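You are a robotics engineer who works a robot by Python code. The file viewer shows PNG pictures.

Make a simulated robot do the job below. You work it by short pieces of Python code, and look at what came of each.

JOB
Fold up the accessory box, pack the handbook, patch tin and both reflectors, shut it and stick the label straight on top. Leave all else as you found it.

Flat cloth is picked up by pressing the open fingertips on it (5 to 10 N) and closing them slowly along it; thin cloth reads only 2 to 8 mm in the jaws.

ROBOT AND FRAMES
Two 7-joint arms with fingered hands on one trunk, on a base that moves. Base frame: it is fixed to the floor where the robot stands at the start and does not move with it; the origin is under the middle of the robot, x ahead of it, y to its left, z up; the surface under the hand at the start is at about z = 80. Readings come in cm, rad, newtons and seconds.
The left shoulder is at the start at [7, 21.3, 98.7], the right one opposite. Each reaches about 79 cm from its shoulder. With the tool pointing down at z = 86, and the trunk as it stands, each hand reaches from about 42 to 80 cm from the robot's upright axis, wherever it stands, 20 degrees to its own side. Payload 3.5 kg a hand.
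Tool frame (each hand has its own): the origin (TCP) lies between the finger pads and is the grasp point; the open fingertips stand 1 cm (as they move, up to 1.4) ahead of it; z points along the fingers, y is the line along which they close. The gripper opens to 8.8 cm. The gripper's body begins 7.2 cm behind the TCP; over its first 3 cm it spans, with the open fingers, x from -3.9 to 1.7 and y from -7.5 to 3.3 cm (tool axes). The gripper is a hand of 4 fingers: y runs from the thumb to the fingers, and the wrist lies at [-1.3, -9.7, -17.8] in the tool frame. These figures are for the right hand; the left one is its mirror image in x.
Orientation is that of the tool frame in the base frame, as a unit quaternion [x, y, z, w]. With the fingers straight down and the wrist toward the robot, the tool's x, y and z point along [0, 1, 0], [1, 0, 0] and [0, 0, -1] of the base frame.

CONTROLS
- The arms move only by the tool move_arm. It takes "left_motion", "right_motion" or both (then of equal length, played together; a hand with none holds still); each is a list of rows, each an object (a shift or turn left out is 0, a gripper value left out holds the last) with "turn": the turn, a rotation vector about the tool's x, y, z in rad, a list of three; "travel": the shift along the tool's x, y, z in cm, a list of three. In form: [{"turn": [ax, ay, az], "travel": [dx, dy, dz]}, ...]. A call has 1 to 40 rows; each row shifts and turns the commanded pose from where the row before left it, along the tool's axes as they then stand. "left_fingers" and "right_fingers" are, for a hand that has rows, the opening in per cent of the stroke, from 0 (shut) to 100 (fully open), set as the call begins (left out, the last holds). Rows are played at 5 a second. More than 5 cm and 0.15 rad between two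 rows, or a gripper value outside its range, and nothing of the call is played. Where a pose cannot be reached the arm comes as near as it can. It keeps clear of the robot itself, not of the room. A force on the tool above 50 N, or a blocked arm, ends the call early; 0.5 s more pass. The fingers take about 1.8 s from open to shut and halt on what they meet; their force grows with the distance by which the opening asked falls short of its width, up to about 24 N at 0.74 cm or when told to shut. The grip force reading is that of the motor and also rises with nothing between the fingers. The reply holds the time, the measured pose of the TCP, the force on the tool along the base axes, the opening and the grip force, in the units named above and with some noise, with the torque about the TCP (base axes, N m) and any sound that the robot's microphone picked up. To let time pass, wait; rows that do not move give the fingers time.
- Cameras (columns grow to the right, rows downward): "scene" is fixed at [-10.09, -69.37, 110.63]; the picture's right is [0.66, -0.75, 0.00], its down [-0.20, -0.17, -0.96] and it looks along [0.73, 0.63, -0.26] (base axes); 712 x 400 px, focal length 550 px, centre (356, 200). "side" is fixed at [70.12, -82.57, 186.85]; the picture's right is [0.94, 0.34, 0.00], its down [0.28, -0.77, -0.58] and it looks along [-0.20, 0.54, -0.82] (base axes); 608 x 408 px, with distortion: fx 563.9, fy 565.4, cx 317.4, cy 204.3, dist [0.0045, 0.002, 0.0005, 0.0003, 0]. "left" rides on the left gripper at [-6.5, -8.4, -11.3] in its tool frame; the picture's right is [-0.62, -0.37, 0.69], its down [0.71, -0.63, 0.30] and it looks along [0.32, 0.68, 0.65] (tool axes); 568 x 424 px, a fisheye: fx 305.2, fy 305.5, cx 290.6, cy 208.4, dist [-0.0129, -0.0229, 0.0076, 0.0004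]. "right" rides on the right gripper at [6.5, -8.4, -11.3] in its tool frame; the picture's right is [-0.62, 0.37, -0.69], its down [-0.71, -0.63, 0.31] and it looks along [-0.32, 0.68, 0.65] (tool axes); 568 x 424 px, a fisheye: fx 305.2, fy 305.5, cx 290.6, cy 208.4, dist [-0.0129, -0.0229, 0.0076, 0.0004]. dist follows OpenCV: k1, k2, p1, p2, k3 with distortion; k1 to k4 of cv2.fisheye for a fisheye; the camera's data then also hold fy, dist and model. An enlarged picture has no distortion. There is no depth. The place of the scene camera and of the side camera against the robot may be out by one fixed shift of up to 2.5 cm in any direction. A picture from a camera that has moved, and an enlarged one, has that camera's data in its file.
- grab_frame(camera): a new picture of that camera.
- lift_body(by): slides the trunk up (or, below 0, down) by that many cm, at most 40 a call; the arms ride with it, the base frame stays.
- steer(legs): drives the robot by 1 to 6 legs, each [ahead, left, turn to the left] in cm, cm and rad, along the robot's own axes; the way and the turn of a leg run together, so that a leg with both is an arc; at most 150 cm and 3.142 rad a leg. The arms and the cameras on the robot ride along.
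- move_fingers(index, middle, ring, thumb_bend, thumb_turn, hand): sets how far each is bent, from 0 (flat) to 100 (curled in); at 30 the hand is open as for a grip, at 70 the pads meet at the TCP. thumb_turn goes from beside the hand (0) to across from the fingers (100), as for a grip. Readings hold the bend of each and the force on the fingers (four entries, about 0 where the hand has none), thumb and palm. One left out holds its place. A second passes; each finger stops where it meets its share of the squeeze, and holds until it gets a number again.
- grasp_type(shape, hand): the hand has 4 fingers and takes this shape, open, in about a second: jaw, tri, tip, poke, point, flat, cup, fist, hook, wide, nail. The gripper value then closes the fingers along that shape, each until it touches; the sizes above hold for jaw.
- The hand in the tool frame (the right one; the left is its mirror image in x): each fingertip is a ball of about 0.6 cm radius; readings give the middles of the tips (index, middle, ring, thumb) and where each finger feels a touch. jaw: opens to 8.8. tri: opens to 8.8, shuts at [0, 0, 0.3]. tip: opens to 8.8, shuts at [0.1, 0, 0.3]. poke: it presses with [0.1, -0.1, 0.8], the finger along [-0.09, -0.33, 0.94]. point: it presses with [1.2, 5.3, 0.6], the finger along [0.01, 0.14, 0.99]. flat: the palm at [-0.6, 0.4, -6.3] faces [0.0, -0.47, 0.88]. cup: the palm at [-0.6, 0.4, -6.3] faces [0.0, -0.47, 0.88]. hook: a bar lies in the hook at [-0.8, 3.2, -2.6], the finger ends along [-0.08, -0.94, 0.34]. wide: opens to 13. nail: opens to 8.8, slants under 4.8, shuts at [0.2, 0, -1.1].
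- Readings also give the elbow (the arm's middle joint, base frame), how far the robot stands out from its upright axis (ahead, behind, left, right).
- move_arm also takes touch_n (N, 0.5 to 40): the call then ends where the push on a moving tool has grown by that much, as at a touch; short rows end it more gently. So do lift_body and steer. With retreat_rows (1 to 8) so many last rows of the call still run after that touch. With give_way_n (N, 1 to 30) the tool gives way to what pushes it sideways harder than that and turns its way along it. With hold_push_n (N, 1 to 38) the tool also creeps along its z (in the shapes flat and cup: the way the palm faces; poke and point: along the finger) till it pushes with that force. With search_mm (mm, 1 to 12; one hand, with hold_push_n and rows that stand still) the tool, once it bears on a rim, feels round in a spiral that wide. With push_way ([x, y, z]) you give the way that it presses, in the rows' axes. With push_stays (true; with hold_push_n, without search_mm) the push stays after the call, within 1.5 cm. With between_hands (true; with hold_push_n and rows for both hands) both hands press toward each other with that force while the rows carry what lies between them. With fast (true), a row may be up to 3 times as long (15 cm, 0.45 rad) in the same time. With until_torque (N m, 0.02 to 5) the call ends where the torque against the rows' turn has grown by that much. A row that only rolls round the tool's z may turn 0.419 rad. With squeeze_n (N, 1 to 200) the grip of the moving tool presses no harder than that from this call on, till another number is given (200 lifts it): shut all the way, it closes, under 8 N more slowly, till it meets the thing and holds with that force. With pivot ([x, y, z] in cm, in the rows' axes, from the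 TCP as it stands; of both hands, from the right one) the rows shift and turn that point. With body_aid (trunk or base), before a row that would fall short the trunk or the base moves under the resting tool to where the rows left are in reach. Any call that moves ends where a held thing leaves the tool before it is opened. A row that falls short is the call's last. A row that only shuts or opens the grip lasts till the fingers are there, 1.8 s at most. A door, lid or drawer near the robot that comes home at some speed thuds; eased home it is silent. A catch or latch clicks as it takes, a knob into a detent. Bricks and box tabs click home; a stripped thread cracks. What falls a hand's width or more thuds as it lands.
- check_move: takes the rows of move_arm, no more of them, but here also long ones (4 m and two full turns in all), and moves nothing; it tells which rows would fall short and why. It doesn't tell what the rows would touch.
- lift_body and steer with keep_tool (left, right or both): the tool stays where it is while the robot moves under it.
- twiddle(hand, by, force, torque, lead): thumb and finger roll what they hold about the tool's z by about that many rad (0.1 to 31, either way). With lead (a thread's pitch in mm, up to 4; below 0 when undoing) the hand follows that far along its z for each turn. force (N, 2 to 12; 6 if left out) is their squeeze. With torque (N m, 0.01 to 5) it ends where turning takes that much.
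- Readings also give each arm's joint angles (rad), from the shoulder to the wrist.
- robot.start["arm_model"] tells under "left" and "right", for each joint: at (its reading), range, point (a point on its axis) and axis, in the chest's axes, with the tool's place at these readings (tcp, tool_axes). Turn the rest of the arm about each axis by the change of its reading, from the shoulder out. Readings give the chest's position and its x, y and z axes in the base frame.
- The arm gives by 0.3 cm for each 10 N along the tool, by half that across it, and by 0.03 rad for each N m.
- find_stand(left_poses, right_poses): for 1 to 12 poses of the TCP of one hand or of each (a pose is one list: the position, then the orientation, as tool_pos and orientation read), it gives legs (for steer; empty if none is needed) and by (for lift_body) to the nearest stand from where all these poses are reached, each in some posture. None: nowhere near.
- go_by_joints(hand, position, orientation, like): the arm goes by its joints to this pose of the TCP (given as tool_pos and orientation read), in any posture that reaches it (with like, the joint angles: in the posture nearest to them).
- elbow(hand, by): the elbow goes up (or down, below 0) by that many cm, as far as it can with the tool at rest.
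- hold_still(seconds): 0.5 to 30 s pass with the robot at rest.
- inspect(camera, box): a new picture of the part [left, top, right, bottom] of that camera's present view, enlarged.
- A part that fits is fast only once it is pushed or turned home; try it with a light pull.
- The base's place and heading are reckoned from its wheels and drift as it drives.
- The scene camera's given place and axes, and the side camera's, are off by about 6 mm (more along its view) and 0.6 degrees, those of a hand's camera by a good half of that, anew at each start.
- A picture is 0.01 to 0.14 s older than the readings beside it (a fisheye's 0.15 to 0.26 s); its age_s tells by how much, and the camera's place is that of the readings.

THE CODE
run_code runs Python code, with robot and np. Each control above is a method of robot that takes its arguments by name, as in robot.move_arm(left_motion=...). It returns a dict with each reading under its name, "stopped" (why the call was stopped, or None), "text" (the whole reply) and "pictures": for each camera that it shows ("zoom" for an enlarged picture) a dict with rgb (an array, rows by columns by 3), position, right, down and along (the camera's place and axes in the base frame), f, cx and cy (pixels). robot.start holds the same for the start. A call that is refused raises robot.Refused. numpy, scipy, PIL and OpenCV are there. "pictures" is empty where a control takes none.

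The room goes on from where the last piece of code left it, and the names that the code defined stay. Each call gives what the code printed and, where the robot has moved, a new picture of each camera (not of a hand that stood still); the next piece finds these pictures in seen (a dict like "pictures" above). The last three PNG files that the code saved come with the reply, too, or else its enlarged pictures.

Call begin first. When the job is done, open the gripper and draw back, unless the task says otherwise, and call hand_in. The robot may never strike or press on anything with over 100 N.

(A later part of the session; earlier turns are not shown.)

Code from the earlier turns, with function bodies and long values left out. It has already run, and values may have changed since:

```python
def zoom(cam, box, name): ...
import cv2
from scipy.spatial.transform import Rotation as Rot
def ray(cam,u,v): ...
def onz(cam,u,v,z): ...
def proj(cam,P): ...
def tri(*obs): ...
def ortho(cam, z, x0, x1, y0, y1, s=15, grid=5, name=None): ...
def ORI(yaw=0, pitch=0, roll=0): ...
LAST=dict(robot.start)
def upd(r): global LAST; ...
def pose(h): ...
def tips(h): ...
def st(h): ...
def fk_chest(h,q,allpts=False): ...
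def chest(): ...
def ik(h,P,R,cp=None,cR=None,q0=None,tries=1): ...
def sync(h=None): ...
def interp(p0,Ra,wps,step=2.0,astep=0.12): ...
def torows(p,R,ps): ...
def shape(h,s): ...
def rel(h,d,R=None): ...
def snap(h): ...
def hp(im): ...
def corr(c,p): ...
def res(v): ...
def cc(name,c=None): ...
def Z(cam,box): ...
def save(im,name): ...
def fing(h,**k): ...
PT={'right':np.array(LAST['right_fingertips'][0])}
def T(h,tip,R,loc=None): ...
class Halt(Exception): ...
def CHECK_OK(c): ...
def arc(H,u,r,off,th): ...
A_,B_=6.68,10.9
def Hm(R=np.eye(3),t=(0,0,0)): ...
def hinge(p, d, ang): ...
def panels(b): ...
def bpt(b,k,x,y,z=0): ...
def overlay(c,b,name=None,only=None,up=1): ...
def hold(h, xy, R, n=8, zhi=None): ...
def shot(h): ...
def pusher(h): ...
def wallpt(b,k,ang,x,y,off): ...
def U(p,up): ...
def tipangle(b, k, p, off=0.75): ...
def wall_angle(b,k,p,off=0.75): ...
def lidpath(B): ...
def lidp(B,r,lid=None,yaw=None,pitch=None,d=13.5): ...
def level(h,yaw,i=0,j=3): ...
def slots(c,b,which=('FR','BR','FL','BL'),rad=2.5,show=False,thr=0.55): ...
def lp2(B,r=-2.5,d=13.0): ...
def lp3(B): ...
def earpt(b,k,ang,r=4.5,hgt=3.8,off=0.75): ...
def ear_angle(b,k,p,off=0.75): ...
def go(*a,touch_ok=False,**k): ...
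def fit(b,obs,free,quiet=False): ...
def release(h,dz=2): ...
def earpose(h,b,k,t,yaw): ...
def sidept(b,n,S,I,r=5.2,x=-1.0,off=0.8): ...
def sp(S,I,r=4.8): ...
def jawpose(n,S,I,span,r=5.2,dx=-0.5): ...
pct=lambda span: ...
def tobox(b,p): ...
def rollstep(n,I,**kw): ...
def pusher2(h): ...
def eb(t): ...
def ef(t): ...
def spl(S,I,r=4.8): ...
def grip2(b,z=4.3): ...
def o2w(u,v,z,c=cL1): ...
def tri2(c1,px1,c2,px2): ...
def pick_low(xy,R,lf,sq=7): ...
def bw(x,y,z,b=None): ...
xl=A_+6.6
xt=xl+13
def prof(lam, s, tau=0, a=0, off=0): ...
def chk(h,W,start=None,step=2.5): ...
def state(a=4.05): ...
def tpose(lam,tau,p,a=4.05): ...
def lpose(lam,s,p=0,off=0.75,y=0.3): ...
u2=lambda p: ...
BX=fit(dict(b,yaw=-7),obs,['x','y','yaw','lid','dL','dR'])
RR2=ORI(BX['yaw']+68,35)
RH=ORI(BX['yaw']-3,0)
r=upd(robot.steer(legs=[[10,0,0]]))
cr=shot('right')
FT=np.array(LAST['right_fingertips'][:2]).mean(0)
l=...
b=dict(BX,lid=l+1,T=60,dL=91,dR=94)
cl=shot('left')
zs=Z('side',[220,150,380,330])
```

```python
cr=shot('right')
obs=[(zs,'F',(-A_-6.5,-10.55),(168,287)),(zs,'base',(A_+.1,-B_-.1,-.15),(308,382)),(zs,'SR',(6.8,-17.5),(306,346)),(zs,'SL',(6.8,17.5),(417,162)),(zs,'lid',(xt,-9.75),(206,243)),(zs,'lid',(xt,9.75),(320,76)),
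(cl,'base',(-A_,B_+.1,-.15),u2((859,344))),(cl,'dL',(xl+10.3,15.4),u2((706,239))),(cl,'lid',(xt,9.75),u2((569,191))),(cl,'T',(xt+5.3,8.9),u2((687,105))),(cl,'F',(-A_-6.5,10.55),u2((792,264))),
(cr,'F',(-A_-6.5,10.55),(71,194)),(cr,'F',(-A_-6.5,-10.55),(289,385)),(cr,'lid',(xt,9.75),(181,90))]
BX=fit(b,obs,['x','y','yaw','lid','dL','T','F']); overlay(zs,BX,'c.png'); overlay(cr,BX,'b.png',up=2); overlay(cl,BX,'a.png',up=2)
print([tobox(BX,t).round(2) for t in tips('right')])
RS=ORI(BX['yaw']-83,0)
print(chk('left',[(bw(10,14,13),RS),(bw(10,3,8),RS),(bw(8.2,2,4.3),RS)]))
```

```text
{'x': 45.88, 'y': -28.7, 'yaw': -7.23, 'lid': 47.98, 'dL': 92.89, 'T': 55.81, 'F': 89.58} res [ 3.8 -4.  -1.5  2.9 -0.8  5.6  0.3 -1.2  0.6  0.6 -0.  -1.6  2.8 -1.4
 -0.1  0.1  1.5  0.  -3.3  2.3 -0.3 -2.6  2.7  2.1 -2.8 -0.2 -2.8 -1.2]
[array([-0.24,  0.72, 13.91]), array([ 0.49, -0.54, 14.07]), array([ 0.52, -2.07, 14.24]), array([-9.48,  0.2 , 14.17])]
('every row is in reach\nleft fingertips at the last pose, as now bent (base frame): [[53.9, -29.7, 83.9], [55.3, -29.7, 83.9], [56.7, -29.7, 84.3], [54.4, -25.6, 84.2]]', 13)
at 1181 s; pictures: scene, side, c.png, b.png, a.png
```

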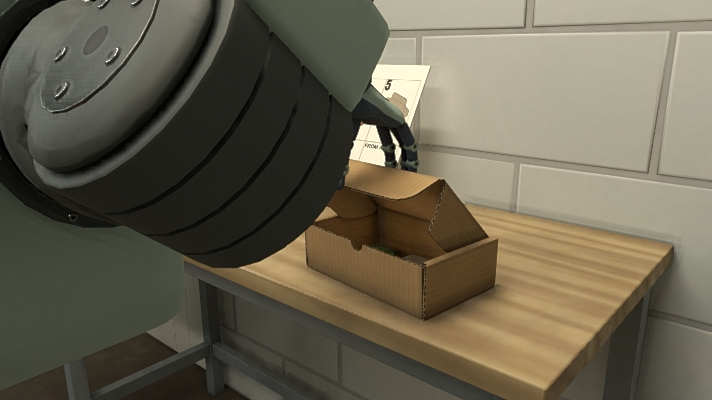

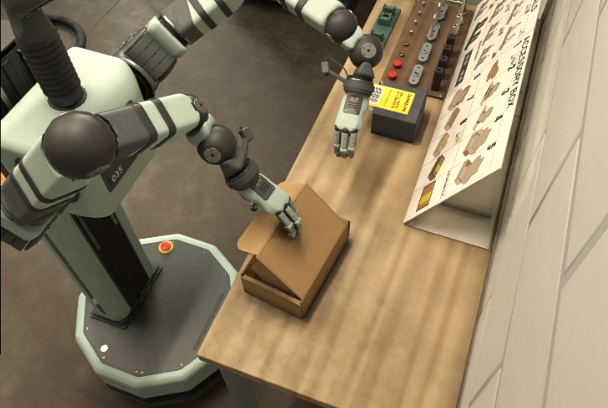

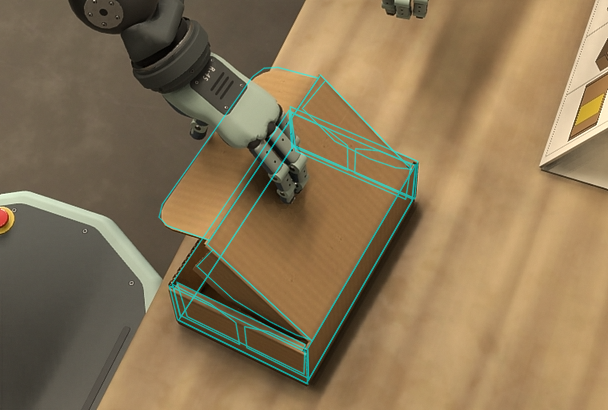

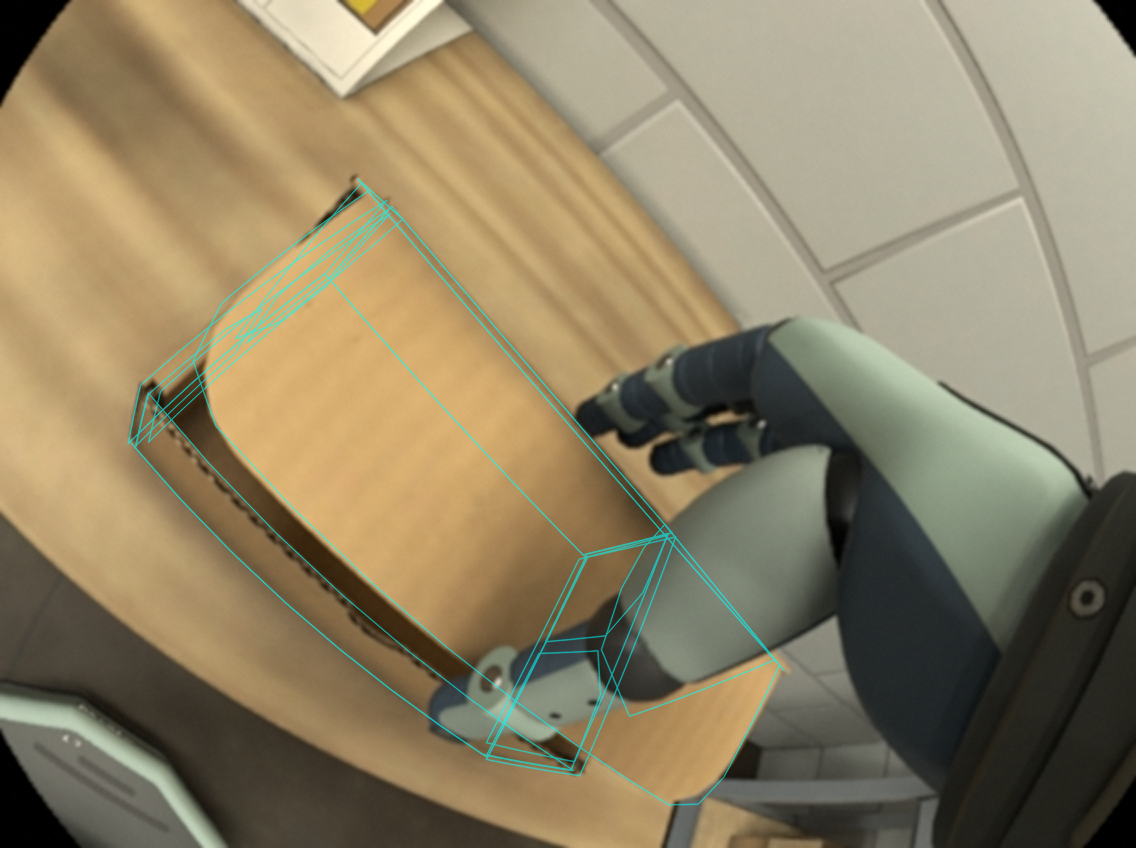

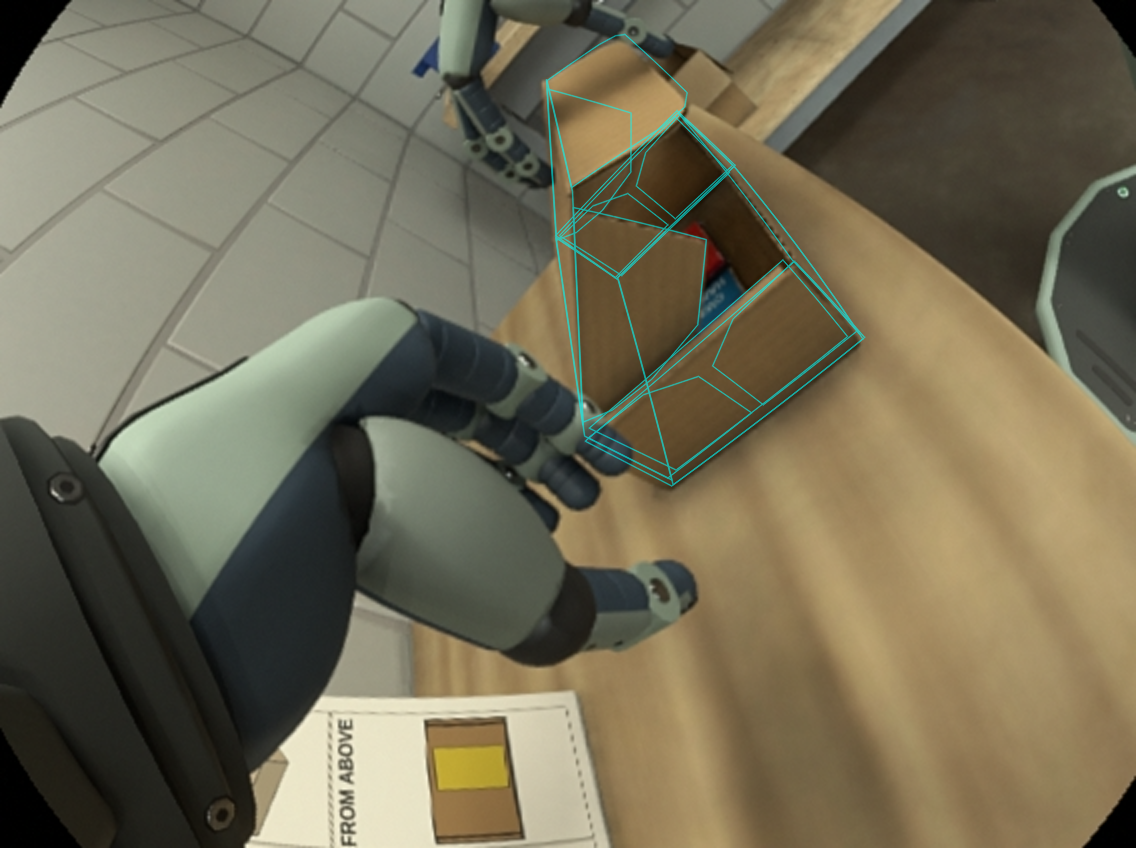

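```python
BX.update(F=88.5)
go(right=[lpose(52,9.6,off=0.6),lpose(57,9.3,off=0.6)],step=0.3,pad=1)
print([tobox(BX,t).round(2) for t in tips('right')])
RS=ORI(BX['yaw']-86,0,-6)
go(left=[(bw(10,16,14),RS),(bw(10.5,2,9),RS),(bw(9.2,1.0,4.6),RS)],lf=50,step=1.5,pad=2)
print([tobox(BX,t).round(2) for t in tips('left')],LAST['left_joint angles'])
b=dict(BX,lid=58); cr=shot('right'); overlay(cr,b,'b.png',up=2); zs=Z('side',[220,170,380,330]); overlay(zs,b,'c.png'); cl=shot('left'); overlay(cl,b,'a.png',up=2)
```

```text
right pos [ 40.43 -27.89  92.56] F [-0.1 -0.3  1.4] w 7.91 ff [1.3, 0.0, 0.0, 0.0, 0.1, 0.1]
[array([-1.51,  0.56, 12.1 ]), array([-0.55, -0.7 , 12.17]), array([-0.53, -2.24, 12.34]), array([-10.52,   0.14,  12.25])]
left pos [ 55.27 -28.83  84.66] F [-0.6  0.1 -0.1] w 4.33 ff [0.0, 0.1, 0.0, 0.0, 0.0, 0.0]
[array([ 9.06, -1.81,  4.16]), array([10.31, -1.67,  4.06]), array([11.8 , -1.59,  4.27]), array([9.11, 3.98, 4.29])] [1.801, 0.026, 0.759, 0.789, 0.204, -1.089, -1.588]
at 1192 s; pictures: scene, right, left, side, b.png, c.png, a.png
```

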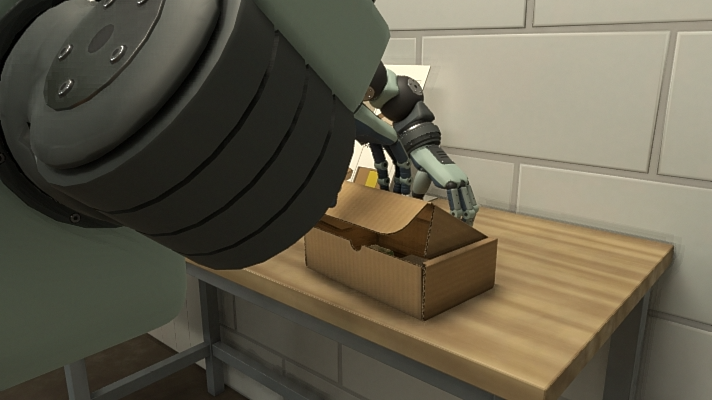

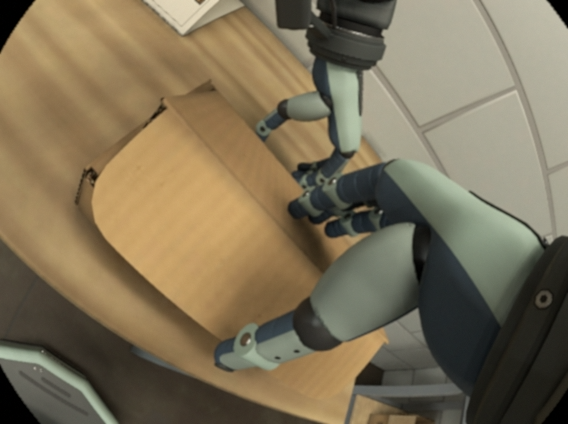

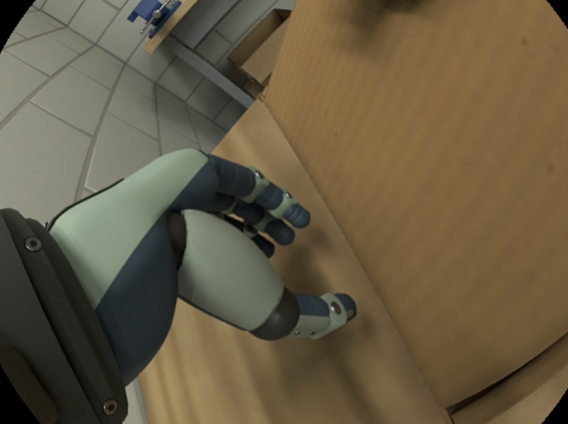

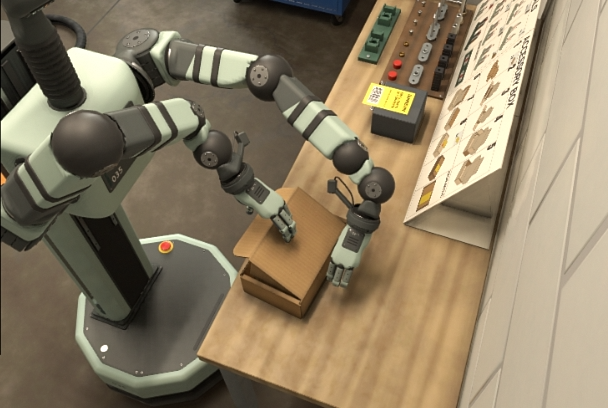

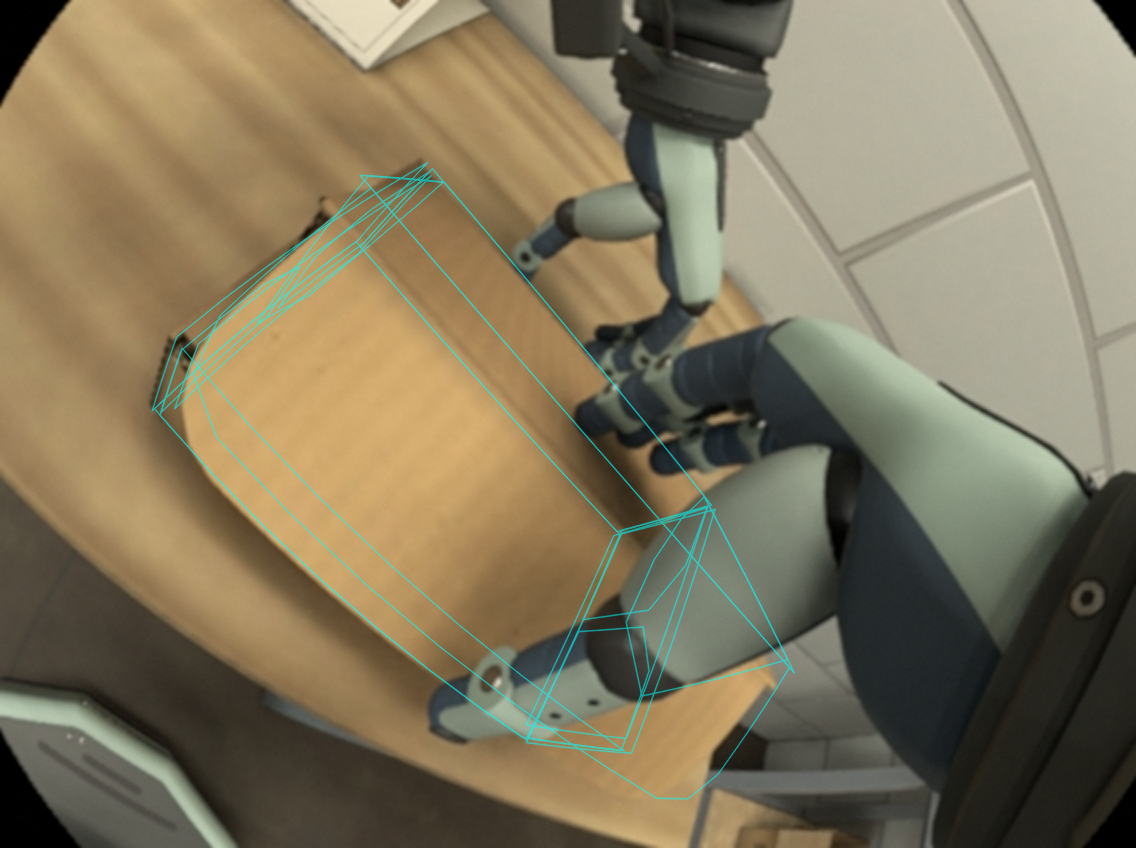

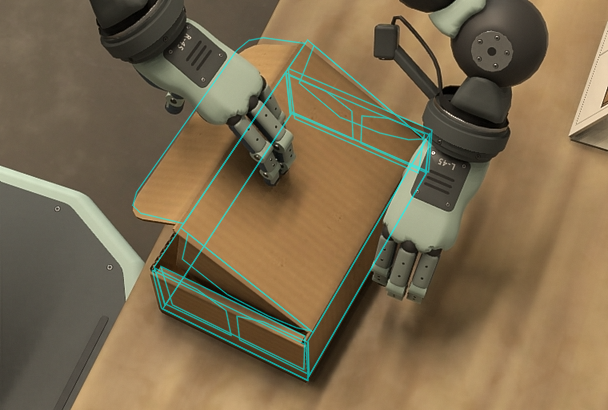

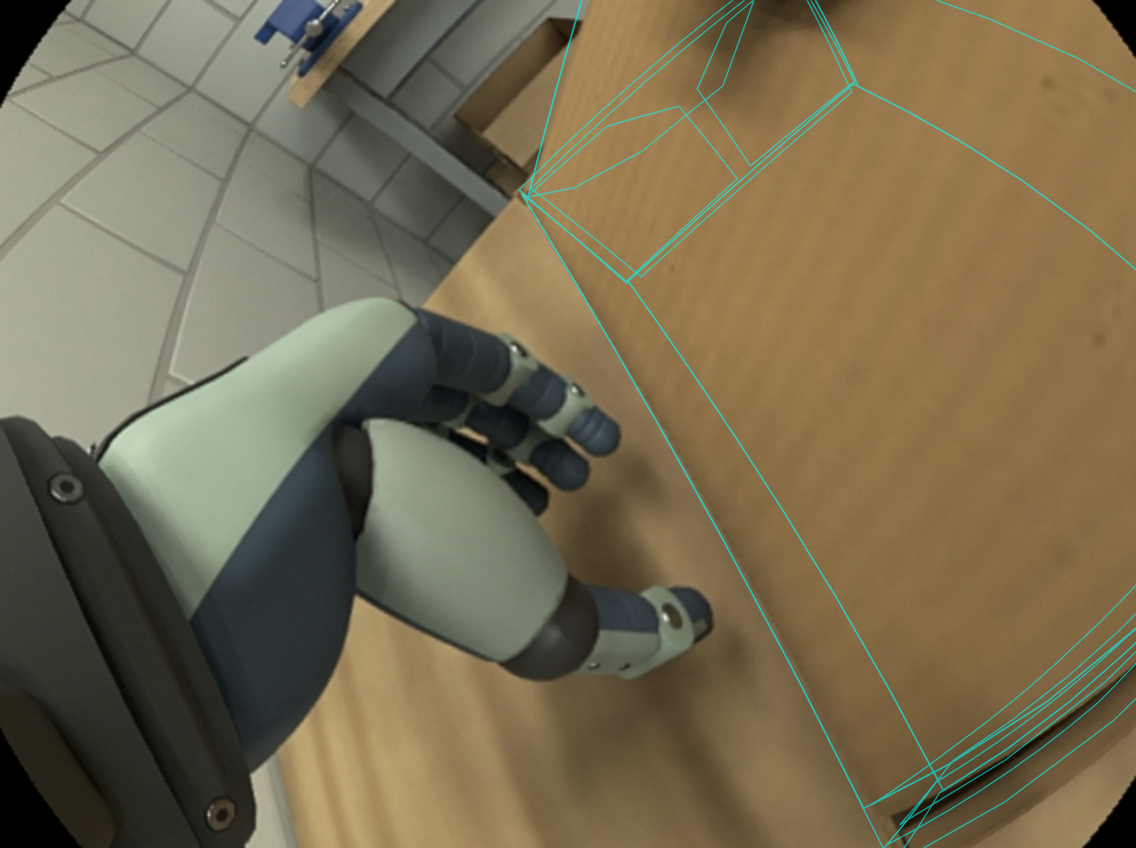

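```python
go(left=[rel('left',Rot.from_euler('z',BX['yaw'],degrees=True).apply([-1.55,0,0]))],step=0.3,pad=1)
print([tobox(BX,t).round(2) for t in tips('left')])
go(right=[rel('right',Rot.from_euler('z',BX['yaw'],degrees=True).apply([0.9,0,0.15]))],step=0.3,rf=77,pad=3)
def bx2(p): q=tobox(BX,p); return np.array([q[0],q[2]+0.15])
def est():
    t=[bx2(p) for p in tips('right')]
    H=np.array([6.78,6.75]); lam=max(np.degrees(np.arctan2(-(q-H)[0],(q-H)[1])+np.arcsin(0.72/np.linalg.norm(q-H))) for q in t[:3])
    C=prof(lam,13); v=t[3]-C; d=np.linalg.norm(v); th=np.degrees(np.arctan2(-v[0],v[1])+np.arcsin(0.72/d))
    return dict(lam=round(lam,1),tau=round(th-lam,1),a=round(np.sqrt(d*d-0.52),2),thumb=t[3].round(2),idx=t[0].round(2),mid=t[1].round(2))
def die(lam,tau,a=4.5,y=0.2):
    loc=np.array(LAST['right_fingertips']); th=prof(lam,13,tau,a,0.72); H=np.array([6.78,6.75]); n=np.array([np.cos(np.radians(lam)),np.sin(np.radians(lam))])
    best=None
    for p in np.arange(-25,45,0.1):
        R=ORI(0,p); f=(loc[:3]-loc[3])@R.T; d=min((th+f[i,[0,2]]-H)@n for i in range(3))
        if best is None or abs(d-0.72)<best[0]: best=(abs(d-0.72),p)
    R=ORI(BX['yaw'],best[1]); return T('right',bw(th[0],y,th[1]),R,loc=loc[3]),best[1]
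print(est())
for tau in (60,70,80):
    P,p=die(59,tau); print('pitch',p)
    go(right=[P],step=0.25,astep=0.03,pad=1); print(est(),LAST['left_finger forces'])
e=est(); b=dict(BX,lid=e['lam']+1,T=e['tau']); cr=shot('right'); overlay(cr,b,'b.png',up=2); zs=Z('side',[220,170,380,330]); overlay(zs,b,'c.png'); zn=Z('scene',[300,170,510,330]); overlay(zn,b,'a.png')
```

```text
left pos [ 53.72 -28.69  84.53] F [-0.1 -0.2  0.3] w 4.33 ff [0.0, 0.0, 0.0, 0.0, 0.0, 0.0]
[array([ 7.5 , -1.87,  4.03]), array([ 8.76, -1.73,  3.93]), array([10.25, -1.65,  4.14]), array([7.56, 3.92, 4.16])]
right pos [ 41.23 -27.74  92.67] F [0.2 0.  1.1] w 6.12 ff [1.0, 0.2, 0.1, 0.0, 0.6, 0.0]
{'lam': np.float64(59.1), 'tau': np.float64(57.7), 'a': np.float64(3.91), 'thumb': array([-8.18, 12.32]), 'idx': array([-1.24, 12.4 ]), 'mid': array([-1.07, 12.45])}
pitch 6.300000000000445
right pos [ 40.65 -27.76  92.71] F [-0.4  1.2  0.2] w 6.68 ff [0.0, 0.0, 0.0, 0.0, 0.5, 0.1]
{'lam': np.float64(57.6), 'tau': np.float64(57.9), 'a': np.float64(5.36), 'thumb': array([-9.34, 12.07]), 'idx': array([-1.25, 12.71]), 'mid': array([-1.32, 12.82])} [0.1, 0.0, 0.1, 0.1, 0.0, 0.0]
pitch 6.0000000000004405
right pos [ 41.67 -28.06  91.83] F [-0.6  0.1  1.8] w 7.01 ff [0.5, 0.3, 0.1, 0.1, 1.5, 0.0]
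{'lam': np.float64(58.7), 'tau': np.float64(71.3), 'a': np.float64(4.6), 'thumb': array([-8.32, 11.08]), 'idx': array([-0.2 , 11.83]), 'mid': array([-0.27, 11.94])} [0.1, 0.1, 0.0, 0.0, 0.1, 0.0]
pitch 7.9000000000004675
right pos [ 42.16 -28.09  91.42] F [-1.8  0.4  1.1] w 6.83 ff [0.6, 0.6, 0.0, 0.1, 2.1, 0.0]
{'lam': np.float64(58.4), 'tau': np.float64(80.5), 'a': np.float64(4.48), 'thumb': array([-7.78, 10.66]), 'idx': array([ 0.22, 11.71]), 'mid': array([ 0.24, 11.62])} [1.2, 0.0, 0.0, 0.0, 0.1, 0.0]
at 1203 s; pictures: scene, right, left, side, b.png, c.png, a.png
```

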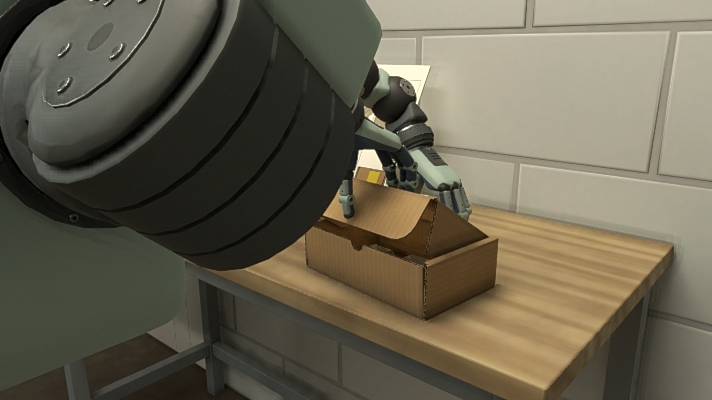

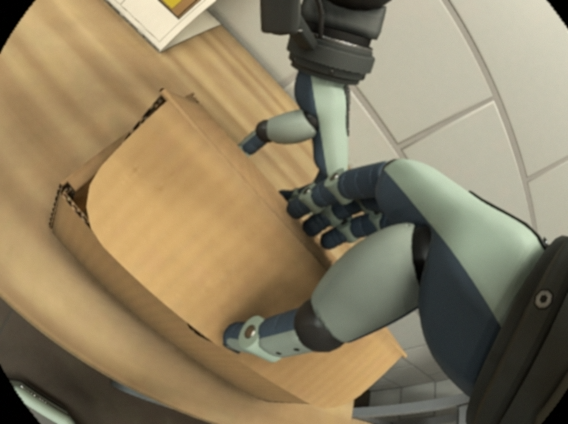

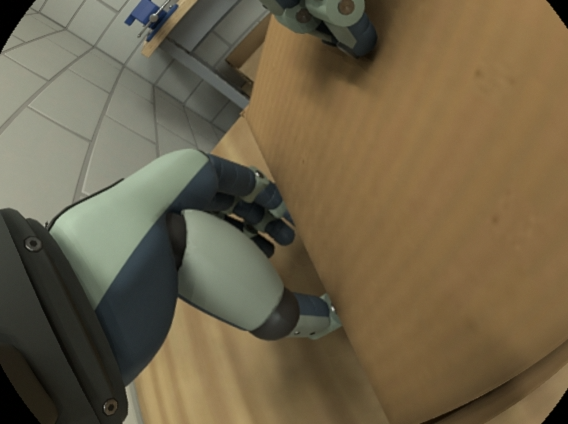

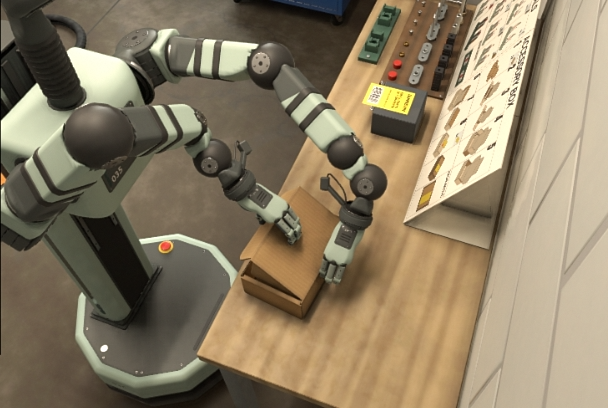

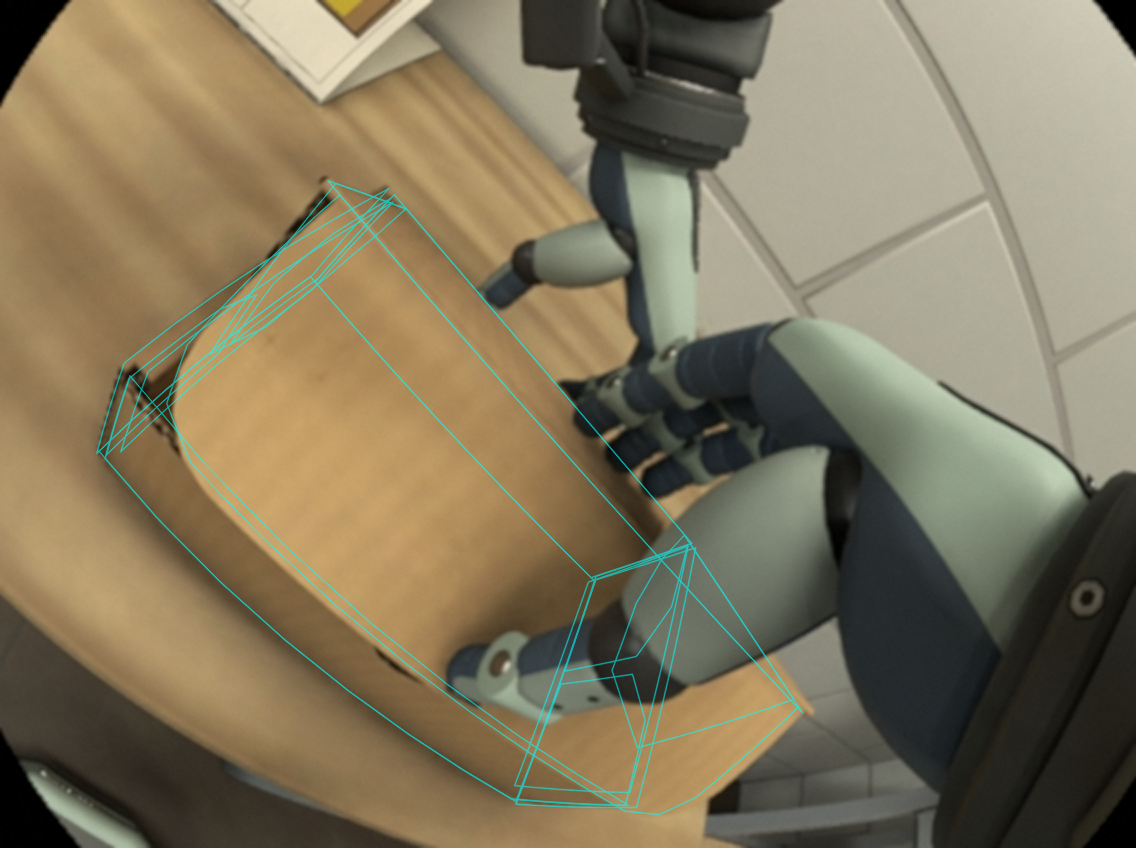

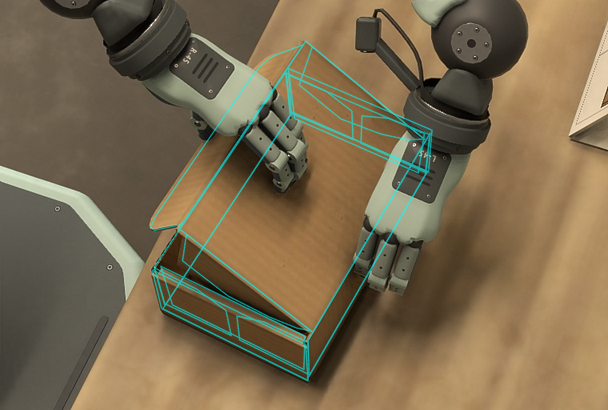

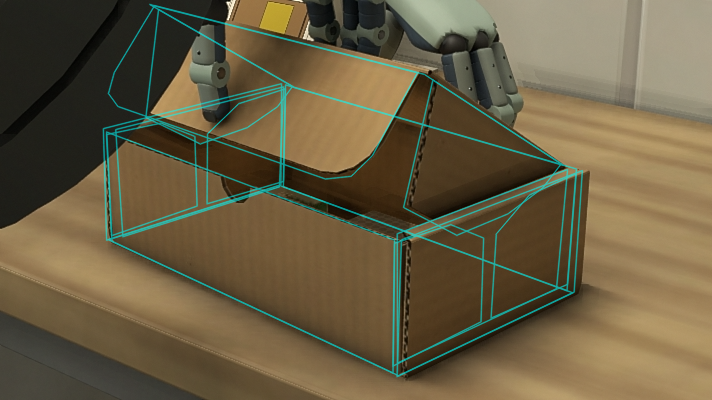

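```python
for tau in (88,95,102):
    P,p=die(59.5,tau); print('pitch',p)
    go(right=[P],step=0.2,astep=0.03,pad=1); print(est(),LAST['left_finger forces'])
print([tobox(BX,t).round(2) for t in tips('left')])
e=est(); b=dict(BX,lid=e['lam']+1,T=e['tau']); cr=shot('right'); overlay(cr,b,'b.png',up=2); zs=Z('side',[230,235,310,315]); overlay(zs,b,'c.png'); zn=Z('scene',[330,185,480,310]); save(zn['rgb'],'a.png')
```

```text
pitch 10.600000000000506
right pos [ 42.5  -28.02  90.83] F [-2.9  1.5  2.3] w 6.71 ff [0.1, 0.4, 0.1, 0.1, 2.7, 0.1]
{'lam': np.float64(59.6), 'tau': np.float64(90.1), 'a': np.float64(4.48), 'thumb': array([-7.31,  9.84]), 'idx': array([ 0.53, 11.31]), 'mid': array([ 0.48, 11.29])} [1.7, 0.0, 0.0, 0.1, 0.1, 0.0]
pitch 11.400000000000517
right pos [ 42.65 -27.99  90.62] F [-2.8  0.2  2.2] w 6.96 ff [0.0, 0.0, 0.1, 0.0, 3.0, 0.0]
{'lam': np.float64(60.1), 'tau': np.float64(91.2), 'a': np.float64(4.54), 'thumb': array([-7.3,  9.6]), 'idx': array([ 0.72, 11.12]), 'mid': array([ 0.68, 11.09])} [1.9, 0.0, 0.1, 0.0, 0.0, 0.0]
pitch 10.700000000000507
right pos [ 43.35 -28.12  90.25] F [-3.5  1.4  1.1] w 6.8 ff [0.0, 0.2, 0.1, 0.1, 3.2, 0.1]
{'lam': np.float64(60.0), 'tau': np.float64(101.4), 'a': np.float64(4.43), 'thumb': array([-6.57,  9.28]), 'idx': array([ 1.44, 10.71]), 'mid': array([ 1.39, 10.69])} [2.0, 0.1, 0.0, 0.0, 0.1, 0.0]
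[array([ 7.52, -1.82,  4.17]), array([ 8.79, -1.67,  3.93]), array([10.28, -1.59,  4.14]), array([7.57, 3.97, 4.16])]
at 1207 s; pictures: scene, right, side, b.png, c.png, a.png
```

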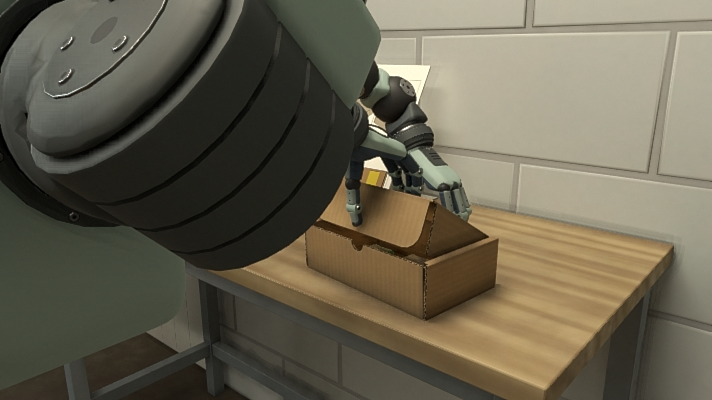

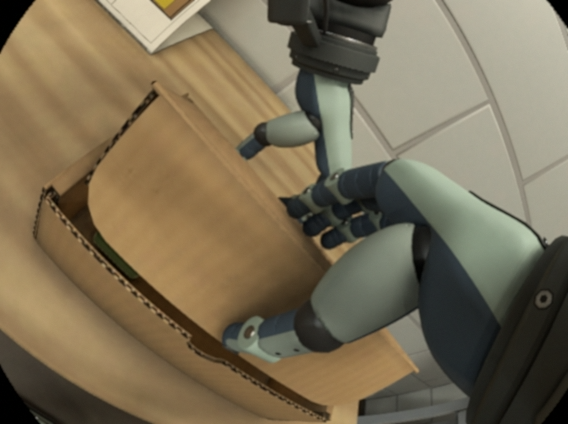

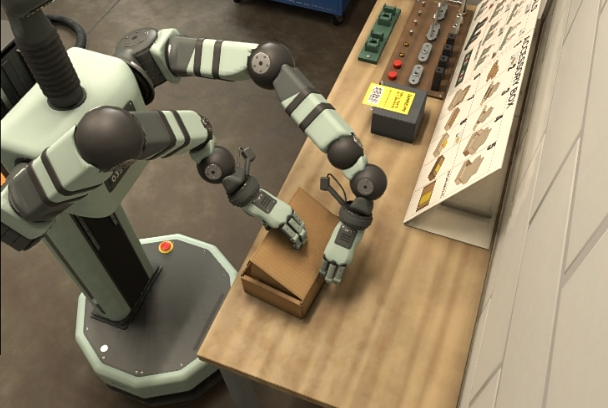

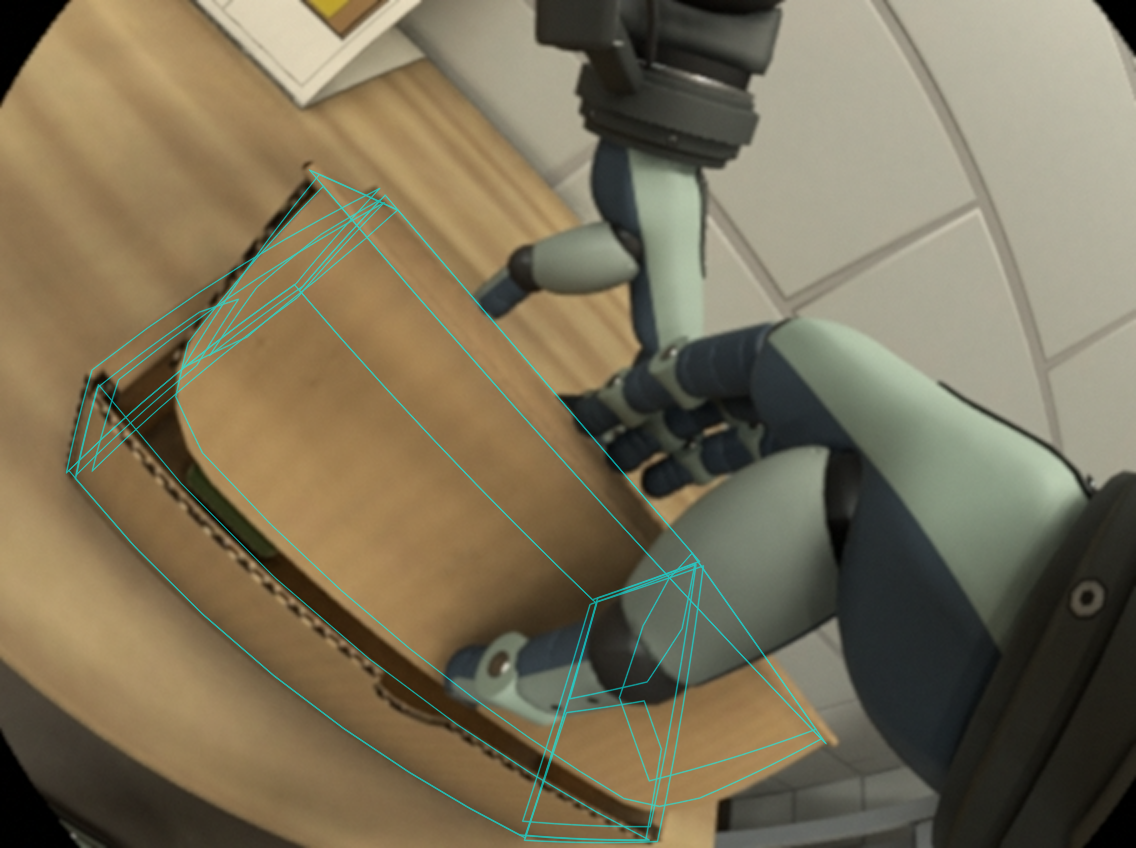

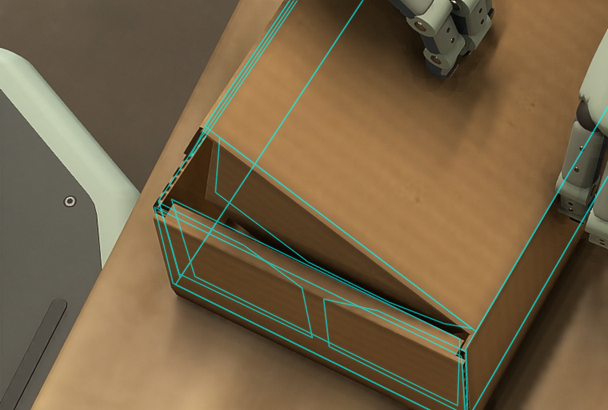

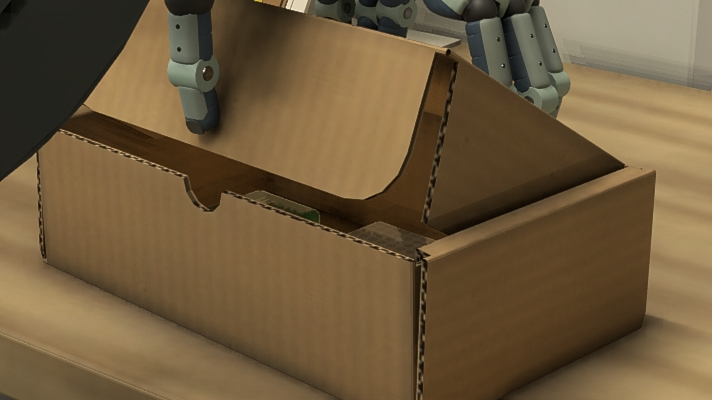

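```python
for lam in (62,64,66,68):
    P,p=die(lam,101.5); print('pitch',p)
    go(right=[P],step=0.15,astep=0.02,pad=2); print(est(),LAST['left_finger forces'])
    if sum(LAST['right_finger forces'][:3])>5: print('high'); break
e=est(); b=dict(BX,lid=e['lam']+1,T=e['tau']); cr=shot('right'); save(cv2.resize(cr['rgb'],None,fx=2,fy=2,interpolation=cv2.INTER_CUBIC),'b.png'); zn=Z('scene',[330,185,480,310]); save(zn['rgb'],'a.png')
```

```text
pitch 13.500000000000547
right pos [ 43.26 -28.05  89.88] F [-1.8  0.5  1.6] w 6.71 ff [0.2, 0.1, 0.1, 0.0, 2.2, 0.0]
{'lam': np.float64(61.9), 'tau': np.float64(103.8), 'a': np.float64(4.57), 'thumb': array([-6.52,  8.61]), 'idx': array([ 1.3 , 10.55]), 'mid': array([ 1.33, 10.47])} [2.0, 0.0, 0.0, 0.1, 0.1, 0.1]
pitch 15.10000000000057
right pos [ 43.04 -28.07  89.64] F [-2.4  1.2  0.5] w 6.92 ff [0.2, 0.1, 0.0, 0.0, 2.2, 0.0]
{'lam': np.float64(64.2), 'tau': np.float64(100.2), 'a': np.float64(4.4), 'thumb': array([-6.8 ,  8.37]), 'idx': array([ 1.07, 10.39]), 'mid': array([ 1.02, 10.34])} [1.6, 0.0, 0.1, 0.0, 0.2, 0.0]
pitch 17.500000000000604
right pos [ 42.97 -28.14  89.35] F [-2.6  0.3  1.4] w 6.68 ff [0.0, 0.0, 0.0, 0.0, 2.1, 0.0]
{'lam': np.float64(65.2), 'tau': np.float64(102.3), 'a': np.float64(4.49), 'thumb': array([-6.7 ,  7.97]), 'idx': array([ 0.97, 10.3 ]), 'mid': array([ 0.92, 10.25])} [1.7, 0.0, 0.0, 0.0, 0.0, 0.0]
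pitch 20.70000000000065
right pos [ 42.78 -28.13  88.96] F [-1.7  0.2  1.4] w 6.77 ff [0.1, 0.0, 0.0, 0.0, 1.9, 0.0]
{'lam': np.float64(67.6), 'tau': np.float64(102.1), 'a': np.float64(4.58), 'thumb': array([-6.77,  7.34]), 'idx': array([ 0.73, 10.1 ]), 'mid': array([ 0.68, 10.05])} [1.8, 0.0, 0.0, 0.0, 0.1, 0.0]
at 1212 s; pictures: scene, right, side, b.png, a.png
```

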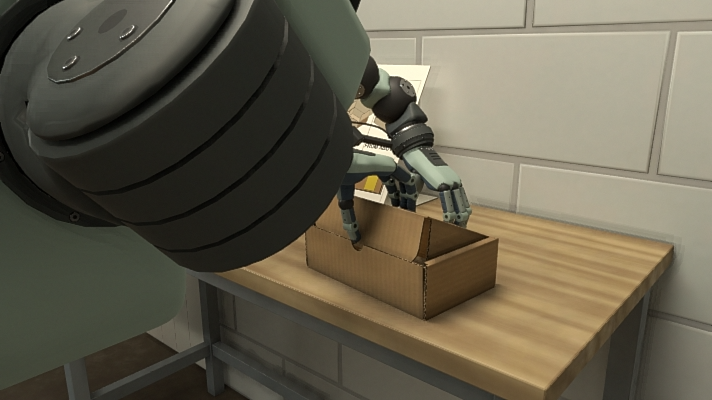

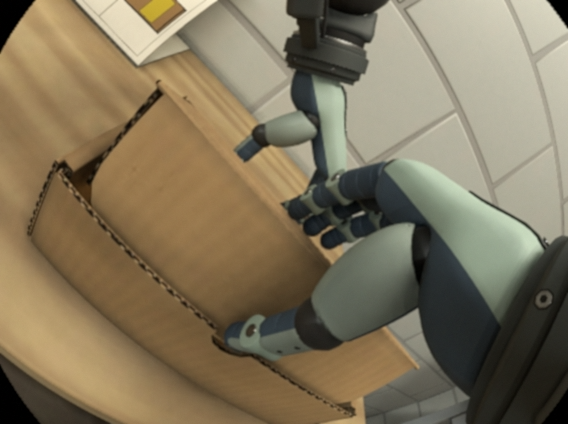

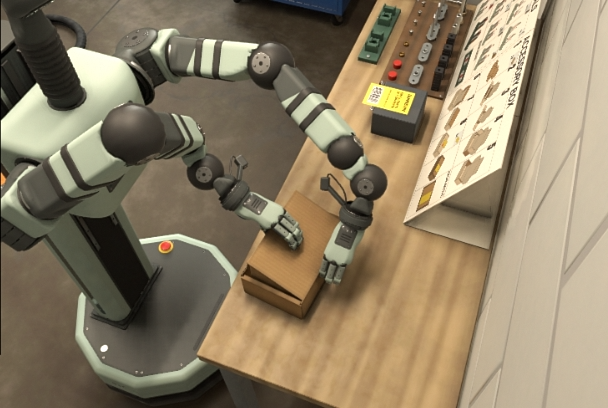

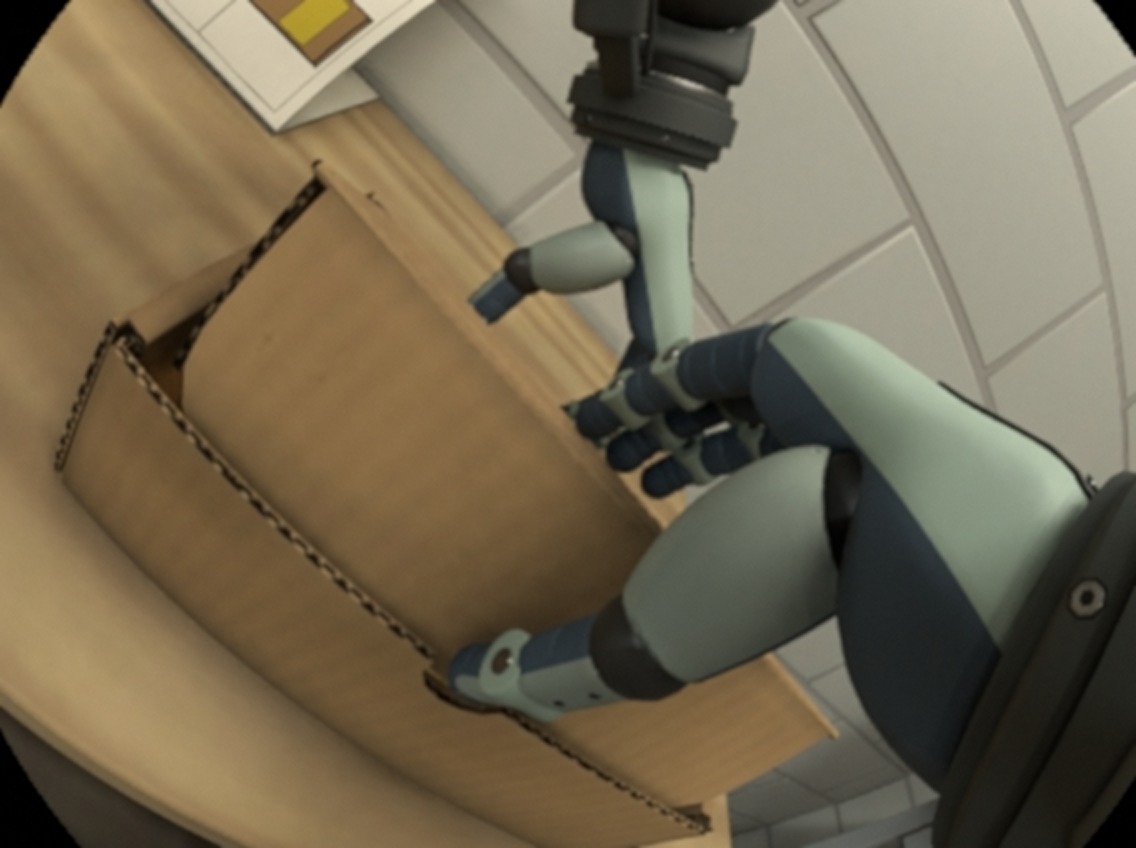

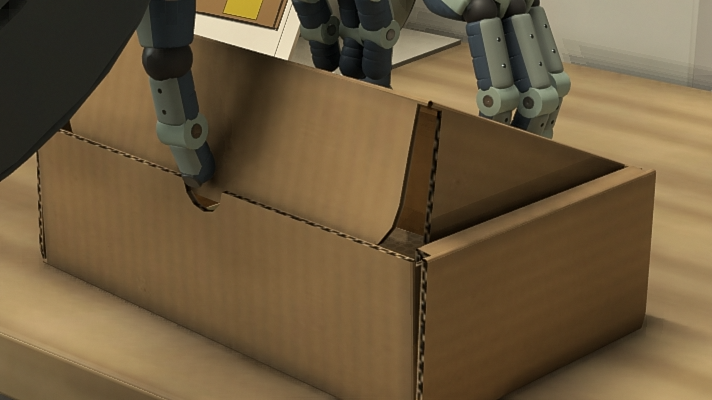

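```python
FT=np.array(LAST['right_fingertips'][:2]).mean(0); FT[0]=0
go(right=[lpose(68.5,7.8,p=19,off=0.68,y=0.2),lpose(70,9.0,p=17,off=0.68,y=0.2)],step=0.2,astep=0.03); print(est())
for lam,s,p in ((74,9.8,15),(79,10.4,13),(84,10.9,11),(88,11.2,10)):
    go(right=[lpose(lam,s,p=p,off=0.68,y=0.2)],step=0.2,astep=0.03,pad=1); print(est()['lam'])
    if sum(LAST['right_finger forces'][:3])>9: print('high'); break
zn=Z('scene',[300,185,510,330]); save(zn['rgb'],'a.png'); zs=Z('side',[220,190,380,330]); save(zs['rgb'],'c.png')
```

```text
right pos [ 40.69 -27.86  89.69] F [ 0.7 -1.   0.8] w 6.85 ff [0.9, 0.5, 0.1, 0.1, 0.1, 0.0]
{'lam': np.float64(69.8), 'tau': np.float64(68.8), 'a': np.float64(4.73), 'thumb': array([-9.09,  8.15]), 'idx': array([-1.3 , 10.48]), 'mid': array([-1.5 , 10.59])}
right pos [ 39.72 -27.71  89.47] F [ 2.4 -0.7  3.9] w 6.79 ff [1.7, 1.9, 0.0, 0.1, 0.1, 0.0]
72.7
right pos [ 38.77 -27.69  88.86] F [ 0.4 -0.2  2.3] w 6.87 ff [1.1, 1.2, 0.1, 0.0, 0.1, 0.0]
79.2
right pos [ 37.99 -27.59  88.2 ] F [1.2 0.9 1.2] w 6.78 ff [0.1, 2.1, 0.0, 0.0, 0.0, 0.0]
83.7
right pos [ 37.64 -27.54  87.52] F [-0.3  0.9  1. ] w 6.73 ff [0.0, 0.9, 0.0, 0.1, 0.1, 0.1]
88.0
at 1221 s; pictures: scene, right, side, a.png, c.png
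```

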